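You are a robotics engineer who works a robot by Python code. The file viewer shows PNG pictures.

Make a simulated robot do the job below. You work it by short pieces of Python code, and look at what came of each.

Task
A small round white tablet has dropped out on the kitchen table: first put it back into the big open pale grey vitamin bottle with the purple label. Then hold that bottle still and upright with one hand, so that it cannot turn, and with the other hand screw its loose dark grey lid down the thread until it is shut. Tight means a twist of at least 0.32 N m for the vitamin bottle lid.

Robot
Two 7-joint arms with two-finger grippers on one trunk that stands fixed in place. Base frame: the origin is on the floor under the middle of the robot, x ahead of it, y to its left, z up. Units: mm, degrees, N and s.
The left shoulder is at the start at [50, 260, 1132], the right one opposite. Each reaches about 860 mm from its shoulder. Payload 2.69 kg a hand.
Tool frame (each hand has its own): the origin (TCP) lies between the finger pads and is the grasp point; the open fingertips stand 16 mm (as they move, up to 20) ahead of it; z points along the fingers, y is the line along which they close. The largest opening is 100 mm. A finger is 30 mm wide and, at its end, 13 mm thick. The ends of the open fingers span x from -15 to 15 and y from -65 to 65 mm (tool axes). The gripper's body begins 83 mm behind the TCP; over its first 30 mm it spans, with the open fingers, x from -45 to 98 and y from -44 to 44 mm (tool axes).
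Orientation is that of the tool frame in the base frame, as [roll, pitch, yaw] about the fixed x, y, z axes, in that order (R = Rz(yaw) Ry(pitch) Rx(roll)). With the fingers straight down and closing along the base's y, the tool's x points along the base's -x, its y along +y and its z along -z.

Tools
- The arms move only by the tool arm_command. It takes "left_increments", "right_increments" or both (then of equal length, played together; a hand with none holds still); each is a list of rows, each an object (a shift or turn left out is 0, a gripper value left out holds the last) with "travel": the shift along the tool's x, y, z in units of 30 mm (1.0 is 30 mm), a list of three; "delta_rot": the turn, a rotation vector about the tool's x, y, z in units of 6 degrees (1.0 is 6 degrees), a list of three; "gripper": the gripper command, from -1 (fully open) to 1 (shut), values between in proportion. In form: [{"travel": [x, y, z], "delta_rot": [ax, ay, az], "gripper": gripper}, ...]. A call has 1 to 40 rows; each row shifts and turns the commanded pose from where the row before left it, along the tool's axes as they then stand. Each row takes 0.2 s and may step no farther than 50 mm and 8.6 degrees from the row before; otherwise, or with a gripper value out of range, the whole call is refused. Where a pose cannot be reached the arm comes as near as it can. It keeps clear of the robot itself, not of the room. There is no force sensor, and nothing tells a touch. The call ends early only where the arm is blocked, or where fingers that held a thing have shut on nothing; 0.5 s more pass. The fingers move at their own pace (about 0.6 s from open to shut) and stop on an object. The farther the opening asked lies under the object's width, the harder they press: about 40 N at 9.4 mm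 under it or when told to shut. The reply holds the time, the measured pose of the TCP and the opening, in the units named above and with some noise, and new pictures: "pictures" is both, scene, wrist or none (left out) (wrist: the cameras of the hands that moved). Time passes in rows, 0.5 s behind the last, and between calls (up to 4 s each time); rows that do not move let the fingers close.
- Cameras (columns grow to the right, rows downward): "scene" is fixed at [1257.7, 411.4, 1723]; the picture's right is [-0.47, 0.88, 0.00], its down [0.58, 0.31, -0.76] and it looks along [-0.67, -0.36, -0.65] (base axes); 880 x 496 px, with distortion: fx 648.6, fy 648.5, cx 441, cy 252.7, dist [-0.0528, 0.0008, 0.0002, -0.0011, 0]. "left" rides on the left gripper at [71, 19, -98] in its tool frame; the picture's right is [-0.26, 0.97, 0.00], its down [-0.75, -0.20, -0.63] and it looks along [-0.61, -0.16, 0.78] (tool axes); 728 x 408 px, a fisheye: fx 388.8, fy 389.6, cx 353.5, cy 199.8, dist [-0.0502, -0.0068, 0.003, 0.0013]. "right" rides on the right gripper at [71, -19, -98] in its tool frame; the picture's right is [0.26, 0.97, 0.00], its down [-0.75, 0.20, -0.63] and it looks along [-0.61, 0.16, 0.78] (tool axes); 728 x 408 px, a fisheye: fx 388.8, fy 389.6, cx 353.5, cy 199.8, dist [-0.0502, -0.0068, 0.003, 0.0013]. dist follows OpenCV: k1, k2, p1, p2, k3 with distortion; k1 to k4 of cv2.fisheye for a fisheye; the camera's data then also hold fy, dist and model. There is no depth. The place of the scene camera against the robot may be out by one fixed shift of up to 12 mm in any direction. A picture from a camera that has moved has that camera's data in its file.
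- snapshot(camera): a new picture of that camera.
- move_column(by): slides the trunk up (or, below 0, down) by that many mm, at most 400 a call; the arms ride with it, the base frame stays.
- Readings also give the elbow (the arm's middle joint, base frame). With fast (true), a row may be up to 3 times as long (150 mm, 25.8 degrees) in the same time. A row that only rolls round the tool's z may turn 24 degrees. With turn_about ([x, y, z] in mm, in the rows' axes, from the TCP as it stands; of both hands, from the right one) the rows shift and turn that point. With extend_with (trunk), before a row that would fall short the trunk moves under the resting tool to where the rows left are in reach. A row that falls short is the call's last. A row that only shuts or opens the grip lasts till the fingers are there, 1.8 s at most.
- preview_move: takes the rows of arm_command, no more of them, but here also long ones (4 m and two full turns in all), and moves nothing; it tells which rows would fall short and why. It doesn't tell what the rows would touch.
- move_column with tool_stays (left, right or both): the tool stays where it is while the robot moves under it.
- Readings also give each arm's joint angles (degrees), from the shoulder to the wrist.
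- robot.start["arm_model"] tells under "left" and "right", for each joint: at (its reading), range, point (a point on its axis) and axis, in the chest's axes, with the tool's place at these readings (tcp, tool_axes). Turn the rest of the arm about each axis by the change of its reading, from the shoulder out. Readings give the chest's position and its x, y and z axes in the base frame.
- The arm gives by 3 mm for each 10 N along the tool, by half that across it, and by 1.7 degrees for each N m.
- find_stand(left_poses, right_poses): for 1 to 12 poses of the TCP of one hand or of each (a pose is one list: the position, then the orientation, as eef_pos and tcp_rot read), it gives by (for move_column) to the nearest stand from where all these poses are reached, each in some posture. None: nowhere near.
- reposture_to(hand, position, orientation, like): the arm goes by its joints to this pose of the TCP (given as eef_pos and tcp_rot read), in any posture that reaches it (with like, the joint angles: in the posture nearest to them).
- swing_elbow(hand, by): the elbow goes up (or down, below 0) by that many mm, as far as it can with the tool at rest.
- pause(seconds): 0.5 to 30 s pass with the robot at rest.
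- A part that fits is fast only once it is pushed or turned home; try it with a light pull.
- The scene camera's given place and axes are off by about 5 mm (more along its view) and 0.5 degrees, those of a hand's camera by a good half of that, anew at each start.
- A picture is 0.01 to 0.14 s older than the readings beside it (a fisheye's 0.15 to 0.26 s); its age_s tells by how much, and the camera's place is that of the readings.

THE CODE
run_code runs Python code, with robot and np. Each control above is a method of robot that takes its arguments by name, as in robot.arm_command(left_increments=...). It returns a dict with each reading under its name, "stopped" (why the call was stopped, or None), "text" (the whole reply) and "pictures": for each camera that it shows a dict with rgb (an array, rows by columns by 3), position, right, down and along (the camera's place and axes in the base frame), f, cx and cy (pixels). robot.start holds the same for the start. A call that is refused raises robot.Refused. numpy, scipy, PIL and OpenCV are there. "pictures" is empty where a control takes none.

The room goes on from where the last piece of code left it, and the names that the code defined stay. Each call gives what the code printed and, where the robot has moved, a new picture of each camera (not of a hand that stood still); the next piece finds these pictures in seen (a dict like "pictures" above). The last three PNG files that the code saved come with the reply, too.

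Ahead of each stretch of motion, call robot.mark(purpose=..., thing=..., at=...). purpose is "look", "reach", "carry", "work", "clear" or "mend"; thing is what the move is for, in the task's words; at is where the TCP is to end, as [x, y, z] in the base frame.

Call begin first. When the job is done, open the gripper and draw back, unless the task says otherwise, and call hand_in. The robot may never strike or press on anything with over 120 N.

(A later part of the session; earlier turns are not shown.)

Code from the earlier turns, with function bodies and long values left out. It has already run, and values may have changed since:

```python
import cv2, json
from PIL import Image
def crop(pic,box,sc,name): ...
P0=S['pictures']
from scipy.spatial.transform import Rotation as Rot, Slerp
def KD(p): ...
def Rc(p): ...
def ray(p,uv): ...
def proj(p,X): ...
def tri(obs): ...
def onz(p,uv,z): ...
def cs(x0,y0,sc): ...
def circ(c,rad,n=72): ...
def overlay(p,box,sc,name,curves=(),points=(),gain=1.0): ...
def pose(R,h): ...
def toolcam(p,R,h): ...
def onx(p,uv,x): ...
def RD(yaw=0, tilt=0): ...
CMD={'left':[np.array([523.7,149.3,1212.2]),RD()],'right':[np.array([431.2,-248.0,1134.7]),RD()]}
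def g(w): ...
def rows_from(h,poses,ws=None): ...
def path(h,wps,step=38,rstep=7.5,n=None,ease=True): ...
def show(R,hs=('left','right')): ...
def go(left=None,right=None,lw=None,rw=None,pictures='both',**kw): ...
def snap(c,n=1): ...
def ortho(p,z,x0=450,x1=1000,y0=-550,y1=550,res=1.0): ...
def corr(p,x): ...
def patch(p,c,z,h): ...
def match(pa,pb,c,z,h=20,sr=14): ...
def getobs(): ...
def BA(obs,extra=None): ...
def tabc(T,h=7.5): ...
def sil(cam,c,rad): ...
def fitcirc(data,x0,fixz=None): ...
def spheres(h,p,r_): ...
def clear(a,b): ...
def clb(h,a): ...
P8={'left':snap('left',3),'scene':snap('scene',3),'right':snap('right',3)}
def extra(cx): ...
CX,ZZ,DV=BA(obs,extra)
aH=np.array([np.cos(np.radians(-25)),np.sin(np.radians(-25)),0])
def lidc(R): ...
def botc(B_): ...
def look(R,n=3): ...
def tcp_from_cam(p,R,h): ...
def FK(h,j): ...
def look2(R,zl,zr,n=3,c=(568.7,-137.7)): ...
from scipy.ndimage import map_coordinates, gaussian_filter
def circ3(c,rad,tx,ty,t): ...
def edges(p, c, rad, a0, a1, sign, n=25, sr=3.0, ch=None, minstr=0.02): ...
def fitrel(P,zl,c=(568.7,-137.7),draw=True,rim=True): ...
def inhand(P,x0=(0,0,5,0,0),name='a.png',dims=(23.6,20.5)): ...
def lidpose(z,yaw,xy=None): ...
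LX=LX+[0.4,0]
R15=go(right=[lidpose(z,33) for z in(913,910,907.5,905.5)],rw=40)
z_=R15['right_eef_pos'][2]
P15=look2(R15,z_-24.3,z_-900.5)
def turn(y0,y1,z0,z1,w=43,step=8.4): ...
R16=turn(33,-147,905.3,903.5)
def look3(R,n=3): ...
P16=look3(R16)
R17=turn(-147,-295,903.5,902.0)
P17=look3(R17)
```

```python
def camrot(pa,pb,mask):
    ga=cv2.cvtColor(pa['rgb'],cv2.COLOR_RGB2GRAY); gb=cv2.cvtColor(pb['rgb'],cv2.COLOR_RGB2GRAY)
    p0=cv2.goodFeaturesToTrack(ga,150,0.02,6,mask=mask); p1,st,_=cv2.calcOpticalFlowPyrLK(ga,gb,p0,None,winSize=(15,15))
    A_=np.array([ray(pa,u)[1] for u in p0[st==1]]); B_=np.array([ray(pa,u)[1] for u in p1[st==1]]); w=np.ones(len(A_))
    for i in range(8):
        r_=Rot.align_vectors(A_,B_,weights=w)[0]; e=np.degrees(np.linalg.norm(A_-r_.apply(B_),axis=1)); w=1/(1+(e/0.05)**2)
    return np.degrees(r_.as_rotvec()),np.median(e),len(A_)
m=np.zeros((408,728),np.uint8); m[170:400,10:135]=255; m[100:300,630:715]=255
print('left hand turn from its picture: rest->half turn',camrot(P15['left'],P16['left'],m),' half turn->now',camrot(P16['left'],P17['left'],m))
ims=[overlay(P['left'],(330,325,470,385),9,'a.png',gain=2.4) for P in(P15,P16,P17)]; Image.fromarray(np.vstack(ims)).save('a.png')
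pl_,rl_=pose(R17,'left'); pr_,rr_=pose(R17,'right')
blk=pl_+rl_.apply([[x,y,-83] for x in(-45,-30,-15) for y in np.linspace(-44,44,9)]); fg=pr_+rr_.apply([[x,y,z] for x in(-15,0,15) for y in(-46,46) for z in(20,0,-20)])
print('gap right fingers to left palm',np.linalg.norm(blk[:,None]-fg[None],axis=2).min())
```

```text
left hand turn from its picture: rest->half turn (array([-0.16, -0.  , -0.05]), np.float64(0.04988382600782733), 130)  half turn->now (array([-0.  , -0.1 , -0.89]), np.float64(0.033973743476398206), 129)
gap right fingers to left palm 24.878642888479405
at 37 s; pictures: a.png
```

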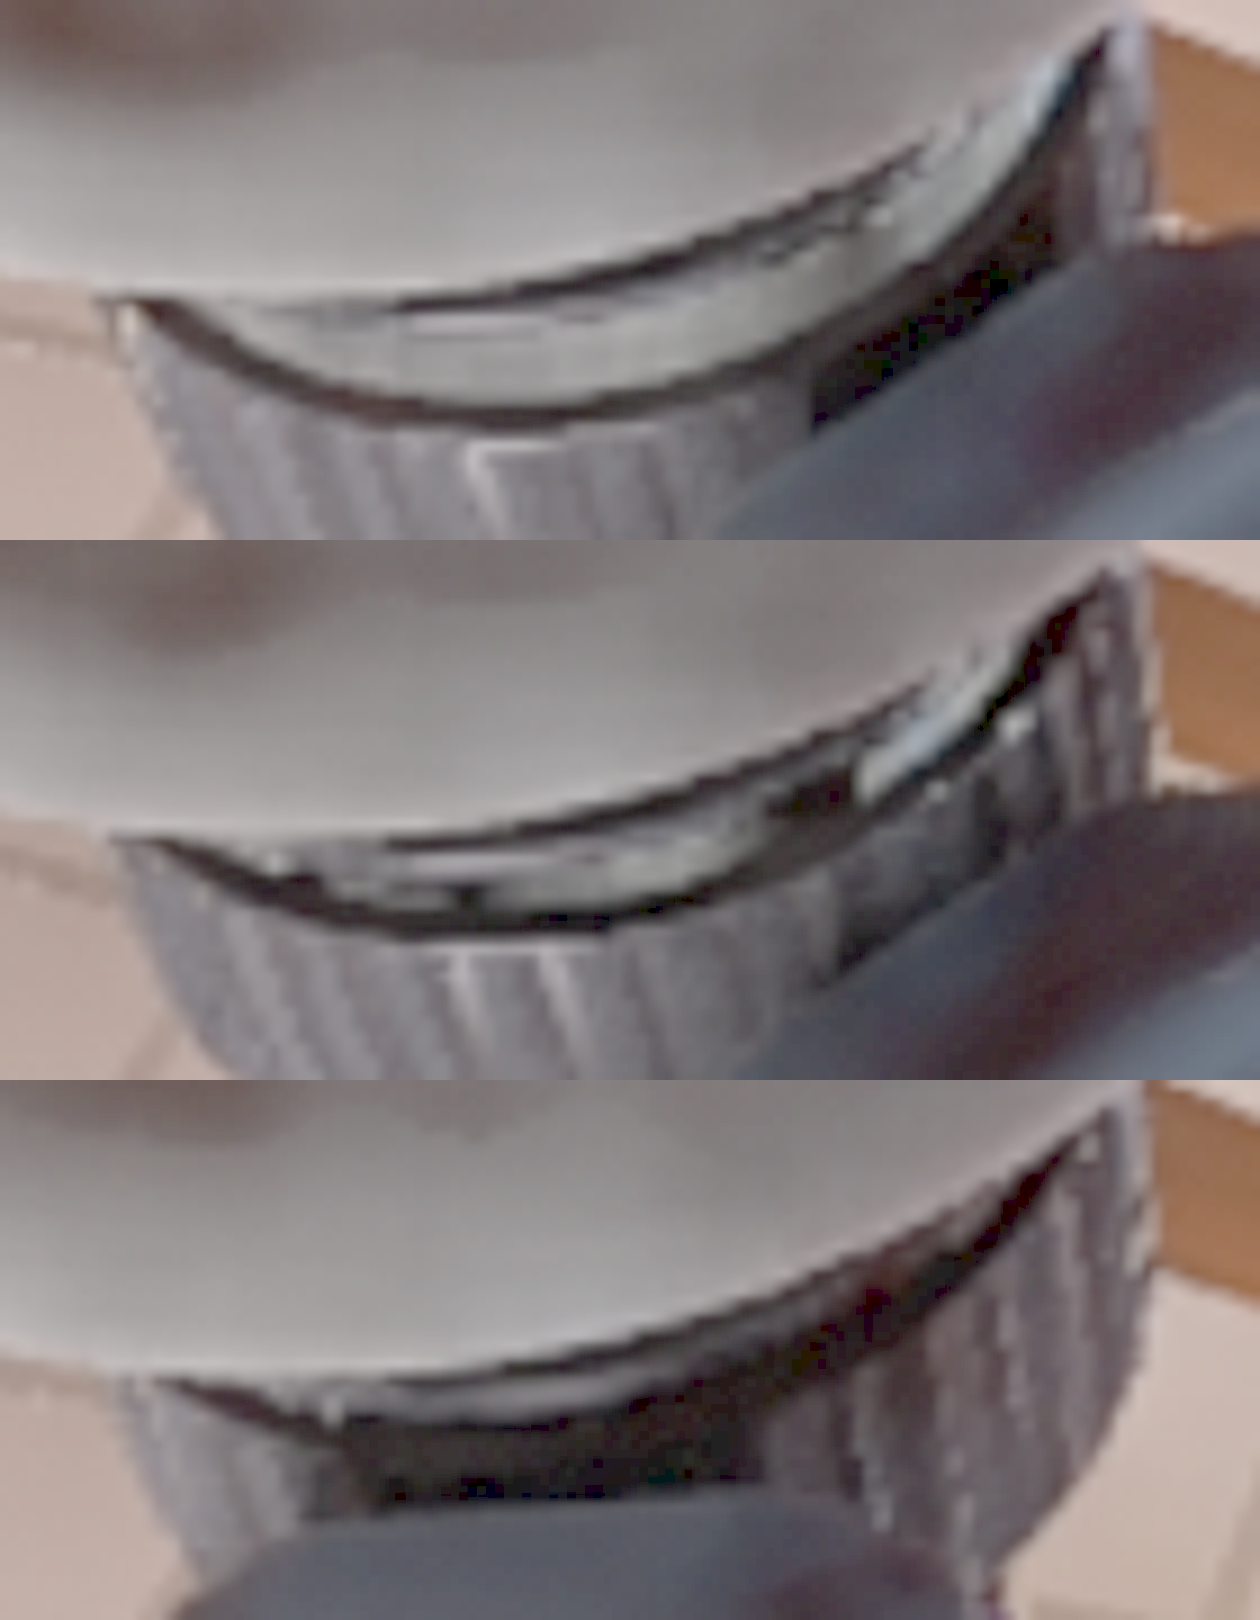

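```python
p0,r0=CMD['right']; p1,r1=CMD['left']
pr=path('right',[(p0+[0,0,55],r0),(p0+[-45,-50,135],RD(-285))],step=36)
pl=path('left',[(p1-aH*135+[0,0,8],r1)],step=30)
PR=[(p0,r0)]*3+pr; PL=[(p1,r1)]*6+pl; n=max(len(PR),len(PL))
PR+=[PR[-1]]*(n-len(PR)); PL+=[PL[-1]]*(n-len(PL))
print(robot.preview_move(left_increments=rows_from('left',PL),right_increments=rows_from('right',PR))['text'])
robot.mark(purpose='clear',thing='dark grey lid and vitamin bottle',at=PR[-1][0].round(1).tolist())
R18=go(left=PL,right=PR,rw=[56]+[68]*(n-1),lw=[72,72,72]+[100]*(n-3))
P18={k:snap(k,3) for k in('left','right','scene')}
overlay(P18['left'],(270,0,490,300),4,'a.png',gain=1.6)
a=overlay(P0['scene'],(140,240,560,496),3,'b.png',gain=1.3);b=overlay(P18['scene'],(140,240,560,496),3,'b.png',gain=1.3);Image.fromarray(np.vstack([a,b])).save('b.png')
```

```text
every row is in reach
left pos [445.4 -77.7 852.8] err [-0.59  1.7  -1.2 ] roterr(base) [-0.25  0.    0.03] w 99.7 j [75.1, 6.1, -121.1, 110.1, -15.7, -84.0, 113.2] elbow [366.0, 278.3, 1036.1]
right pos [ 521.9 -188.2 1060.9] err [-0.32 -1.54 -0.4 ] roterr(base) [-0.03 -0.1   0.2 ] w 67.4 j [116.6, 33.6, -105.6, 87.9, -68.3, 90.6, 156.3] elbow [305.1, -426.8, 1255.3]
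t 40.9 chest [0.4, 0.5, 1132.3] stopped None
at 41 s; pictures: scene, right, left, a.png, b.png
```

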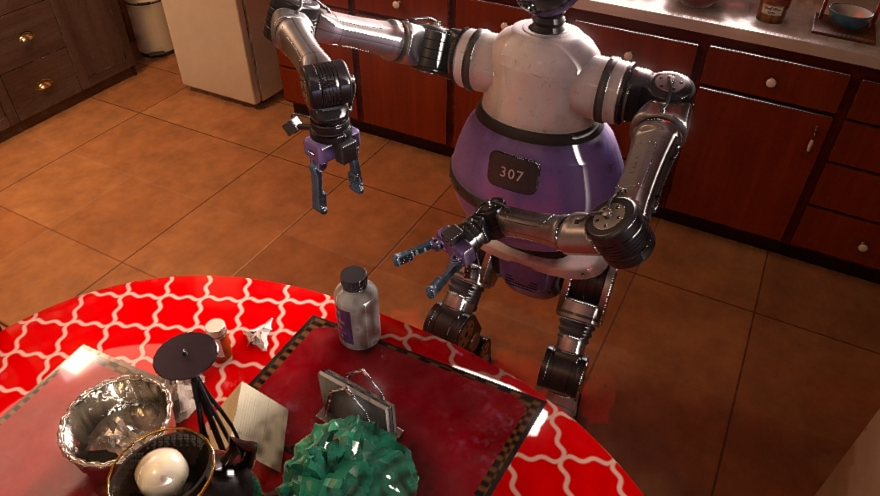

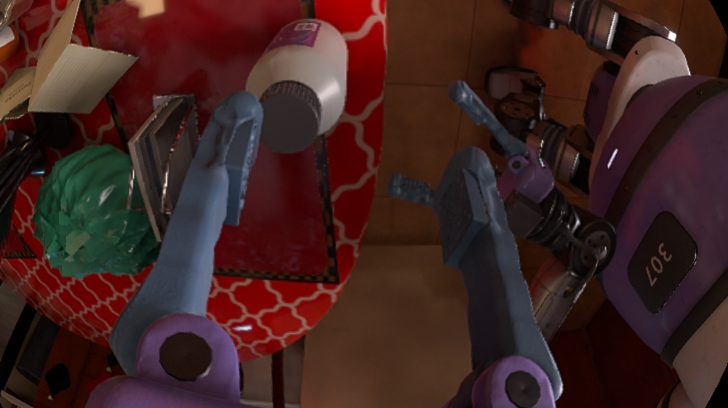

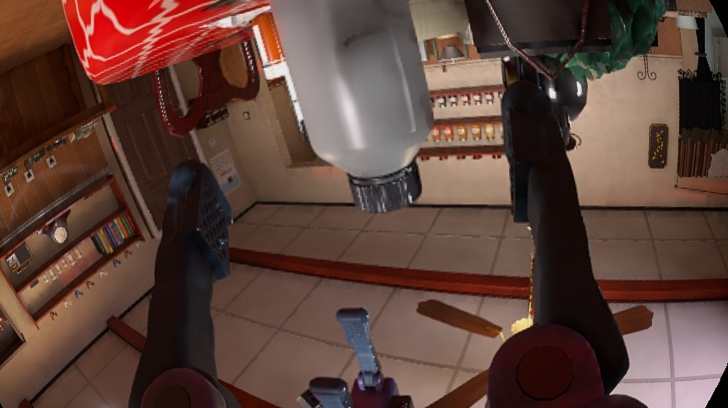

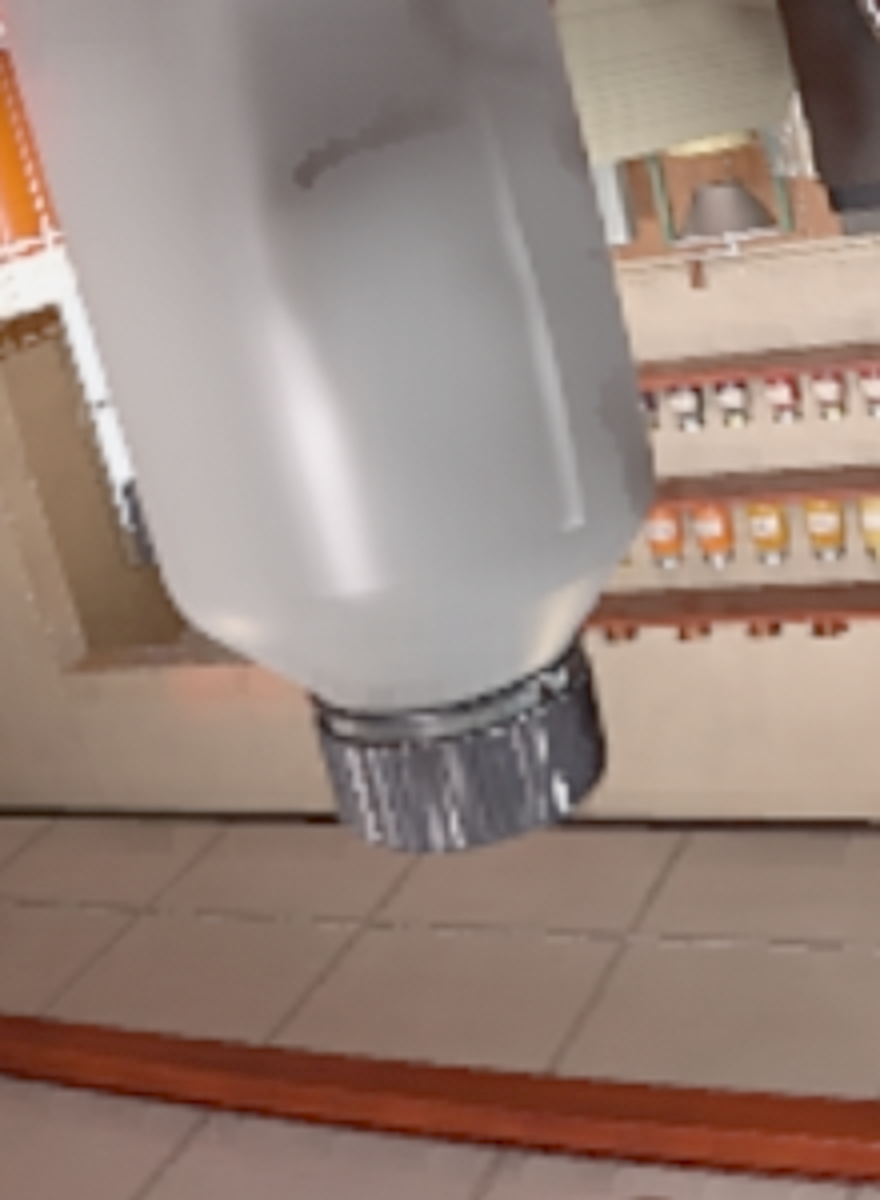

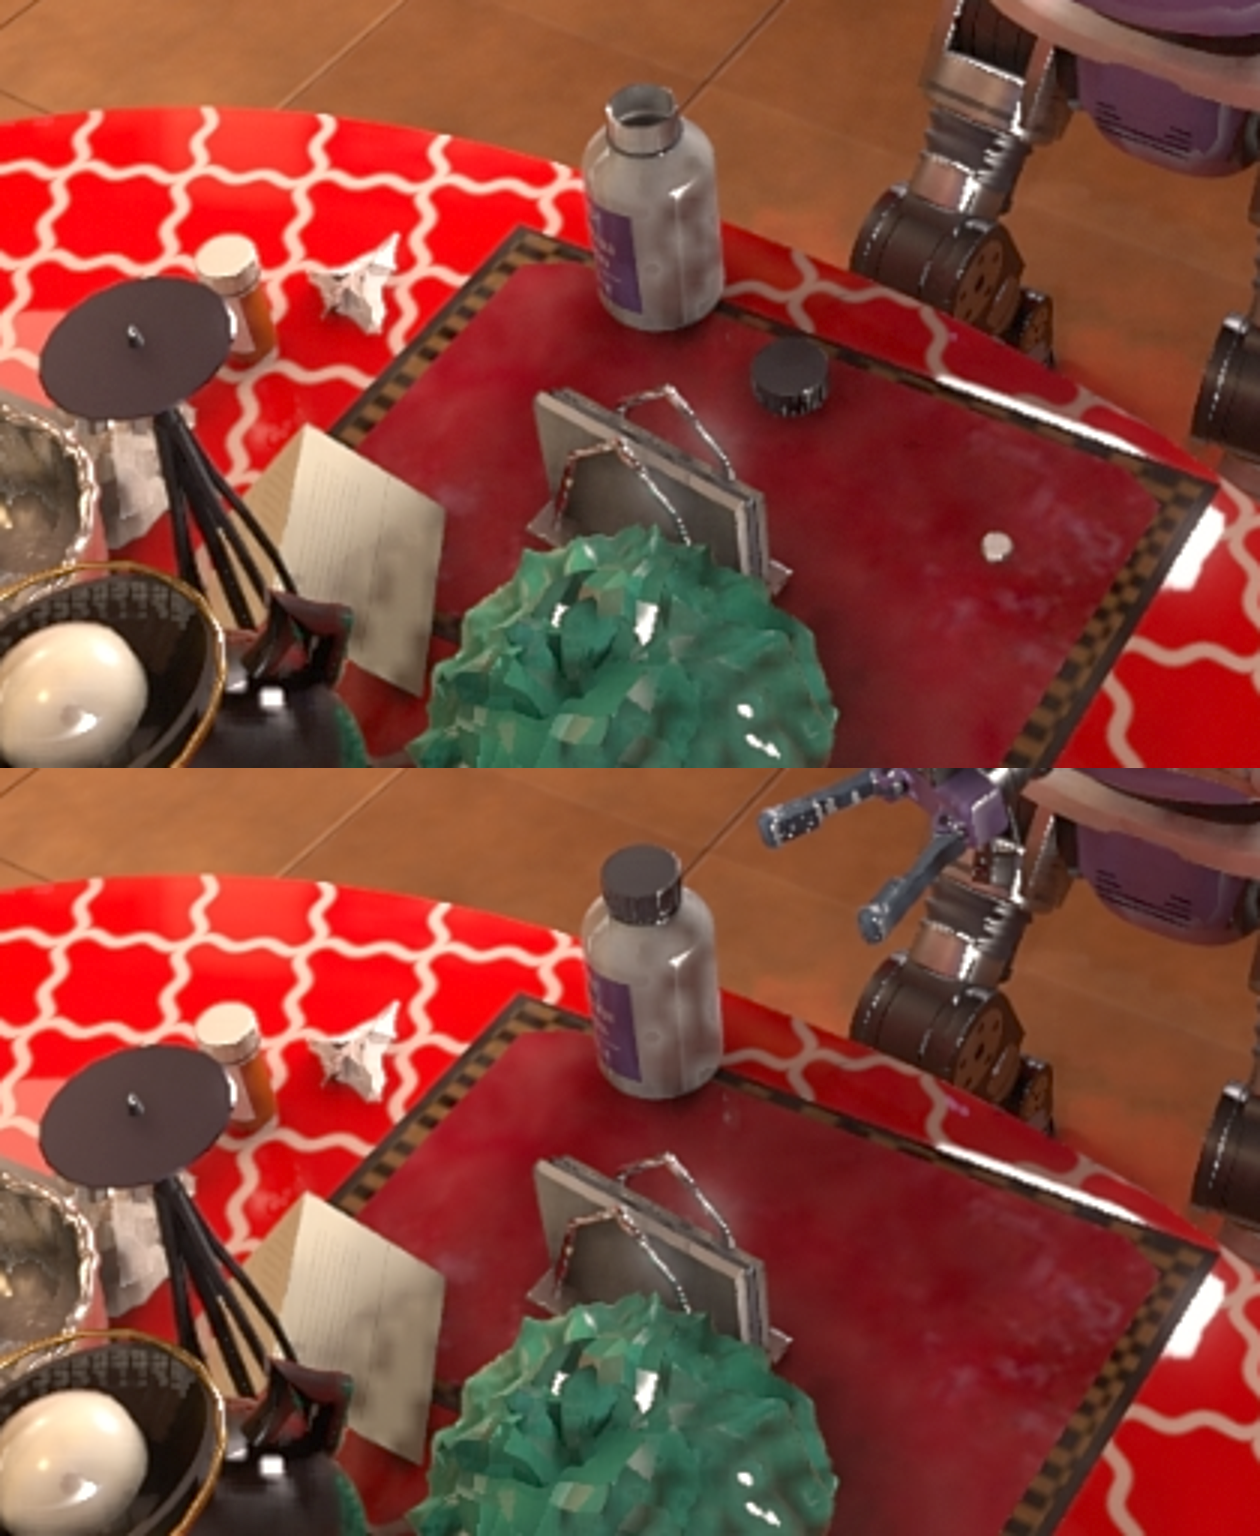

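```python
def heights(P,items,name):
    C=corr(P['left'],CX['left']); c=np.array([568.7,-137.5]); out={}
    # centre from the body's silhouette is known; scan each circle's height by the mean brightness along its near arc
    az=np.arctan2(*(C['position'][:2]-c)[::-1]); t=az+np.radians(np.linspace(-45,45,40)); I=C['rgb'].astype(float).mean(2)
    for rad in items:
        zs=np.arange(893,930,0.5); v=[]
        for z in zs:
            uv=proj(C,circ3([*c,z],rad,0,0,t)); v.append(map_coordinates(I,[uv[:,1],uv[:,0]],order=3).mean())
        out[rad]=(zs,np.array(v)); print(rad,[(float(z),int(a)) for z,a in zip(zs[::2],v[::2])])
    uv=proj(C,[*c,912])[0].astype(int); box=(uv[0]-55,uv[1]-35,uv[0]+55,uv[1]+40)
    return overlay(C,box,9,name,[circ([*c,920.5],21),circ([*c,900.5],23.6),circ([*c,923],23.6)],gain=1.6)
a=heights(P8,[21,23.6],'a.png'); b=heights(P18,[23.6],'a.png'); Image.fromarray(np.vstack([a,b])).save('a.png')
```

```text
21 [(893.0, 142), (894.0, 143), (895.0, 143), (896.0, 142), (897.0, 141), (898.0, 142), (899.0, 145), (900.0, 135), (901.0, 73), (902.0, 30), (903.0, 58), (904.0, 104), (905.0, 127), (906.0, 128), (907.0, 127), (908.0, 127), (909.0, 127), (910.0, 128), (911.0, 128), (912.0, 128), (913.0, 128), (914.0, 128), (915.0, 128), (916.0, 128), (917.0, 128), (918.0, 129), (919.0, 131), (920.0, 130), (921.0, 111), (922.0, 72), (923.0, 48), (924.0, 44), (925.0, 44), (926.0, 43), (927.0, 41), (928.0, 40), (929.0, 41)]
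23.6 [(893.0, 144), (894.0, 143), (895.0, 142), (896.0, 144), (897.0, 147), (898.0, 138), (899.0, 79), (900.0, 33), (901.0, 58), (902.0, 106), (903.0, 129), (904.0, 129), (905.0, 129), (906.0, 129), (907.0, 129), (908.0, 129), (909.0, 130), (910.0, 130), (911.0, 131), (912.0, 130), (913.0, 129), (914.0, 129), (915.0, 130), (916.0, 130), (917.0, 131), (918.0, 126), (919.0, 101), (920.0, 66), (921.0, 48), (922.0, 46), (923.0, 46), (924.0, 44), (925.0, 43), (926.0, 42), (927.0, 43), (928.0, 44), (929.0, 43)]
23.6 [(893.0, 136), (894.0, 135), (895.0, 133), (896.0, 131), (897.0, 131), (898.0, 132), (899.0, 113), (900.0, 61), (901.0, 48), (902.0, 71), (903.0, 82), (904.0, 72), (905.0, 48), (906.0, 56), (907.0, 69), (908.0, 62), (909.0, 61), (910.0, 66), (911.0, 67), (912.0, 69), (913.0, 70), (914.0, 67), (915.0, 64), (916.0, 61), (917.0, 63), (918.0, 68), (919.0, 73), (920.0, 76), (921.0, 82), (922.0, 82), (923.0, 77), (924.0, 68), (925.0, 71), (926.0, 76), (927.0, 76), (928.0, 77), (929.0, 79)]
at 41 s; pictures: a.png
```

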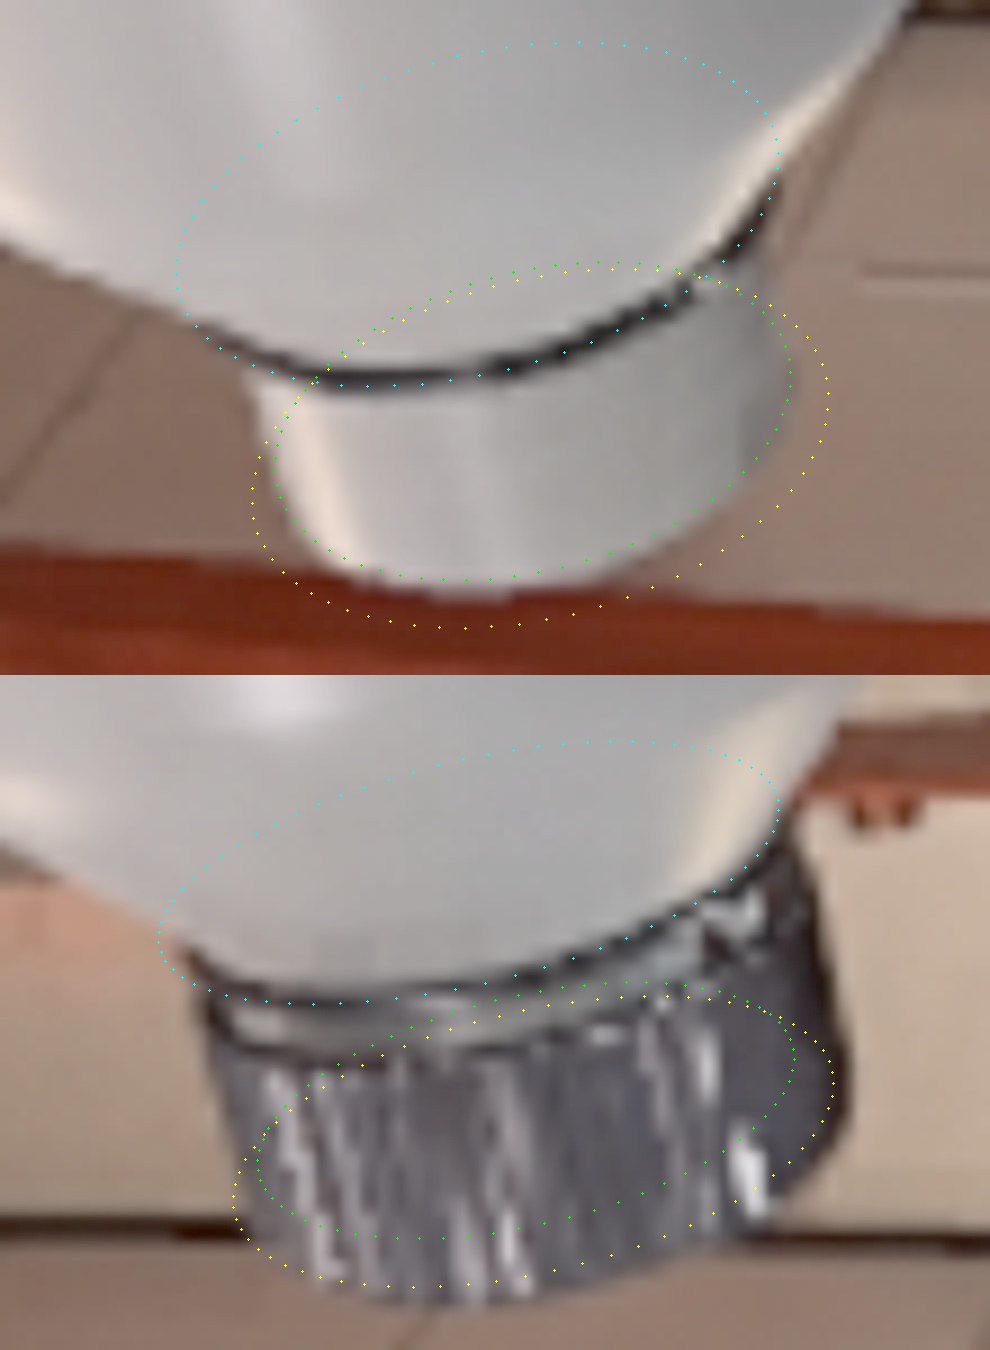

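Request:
hand_in()

```text
Handed in.
```

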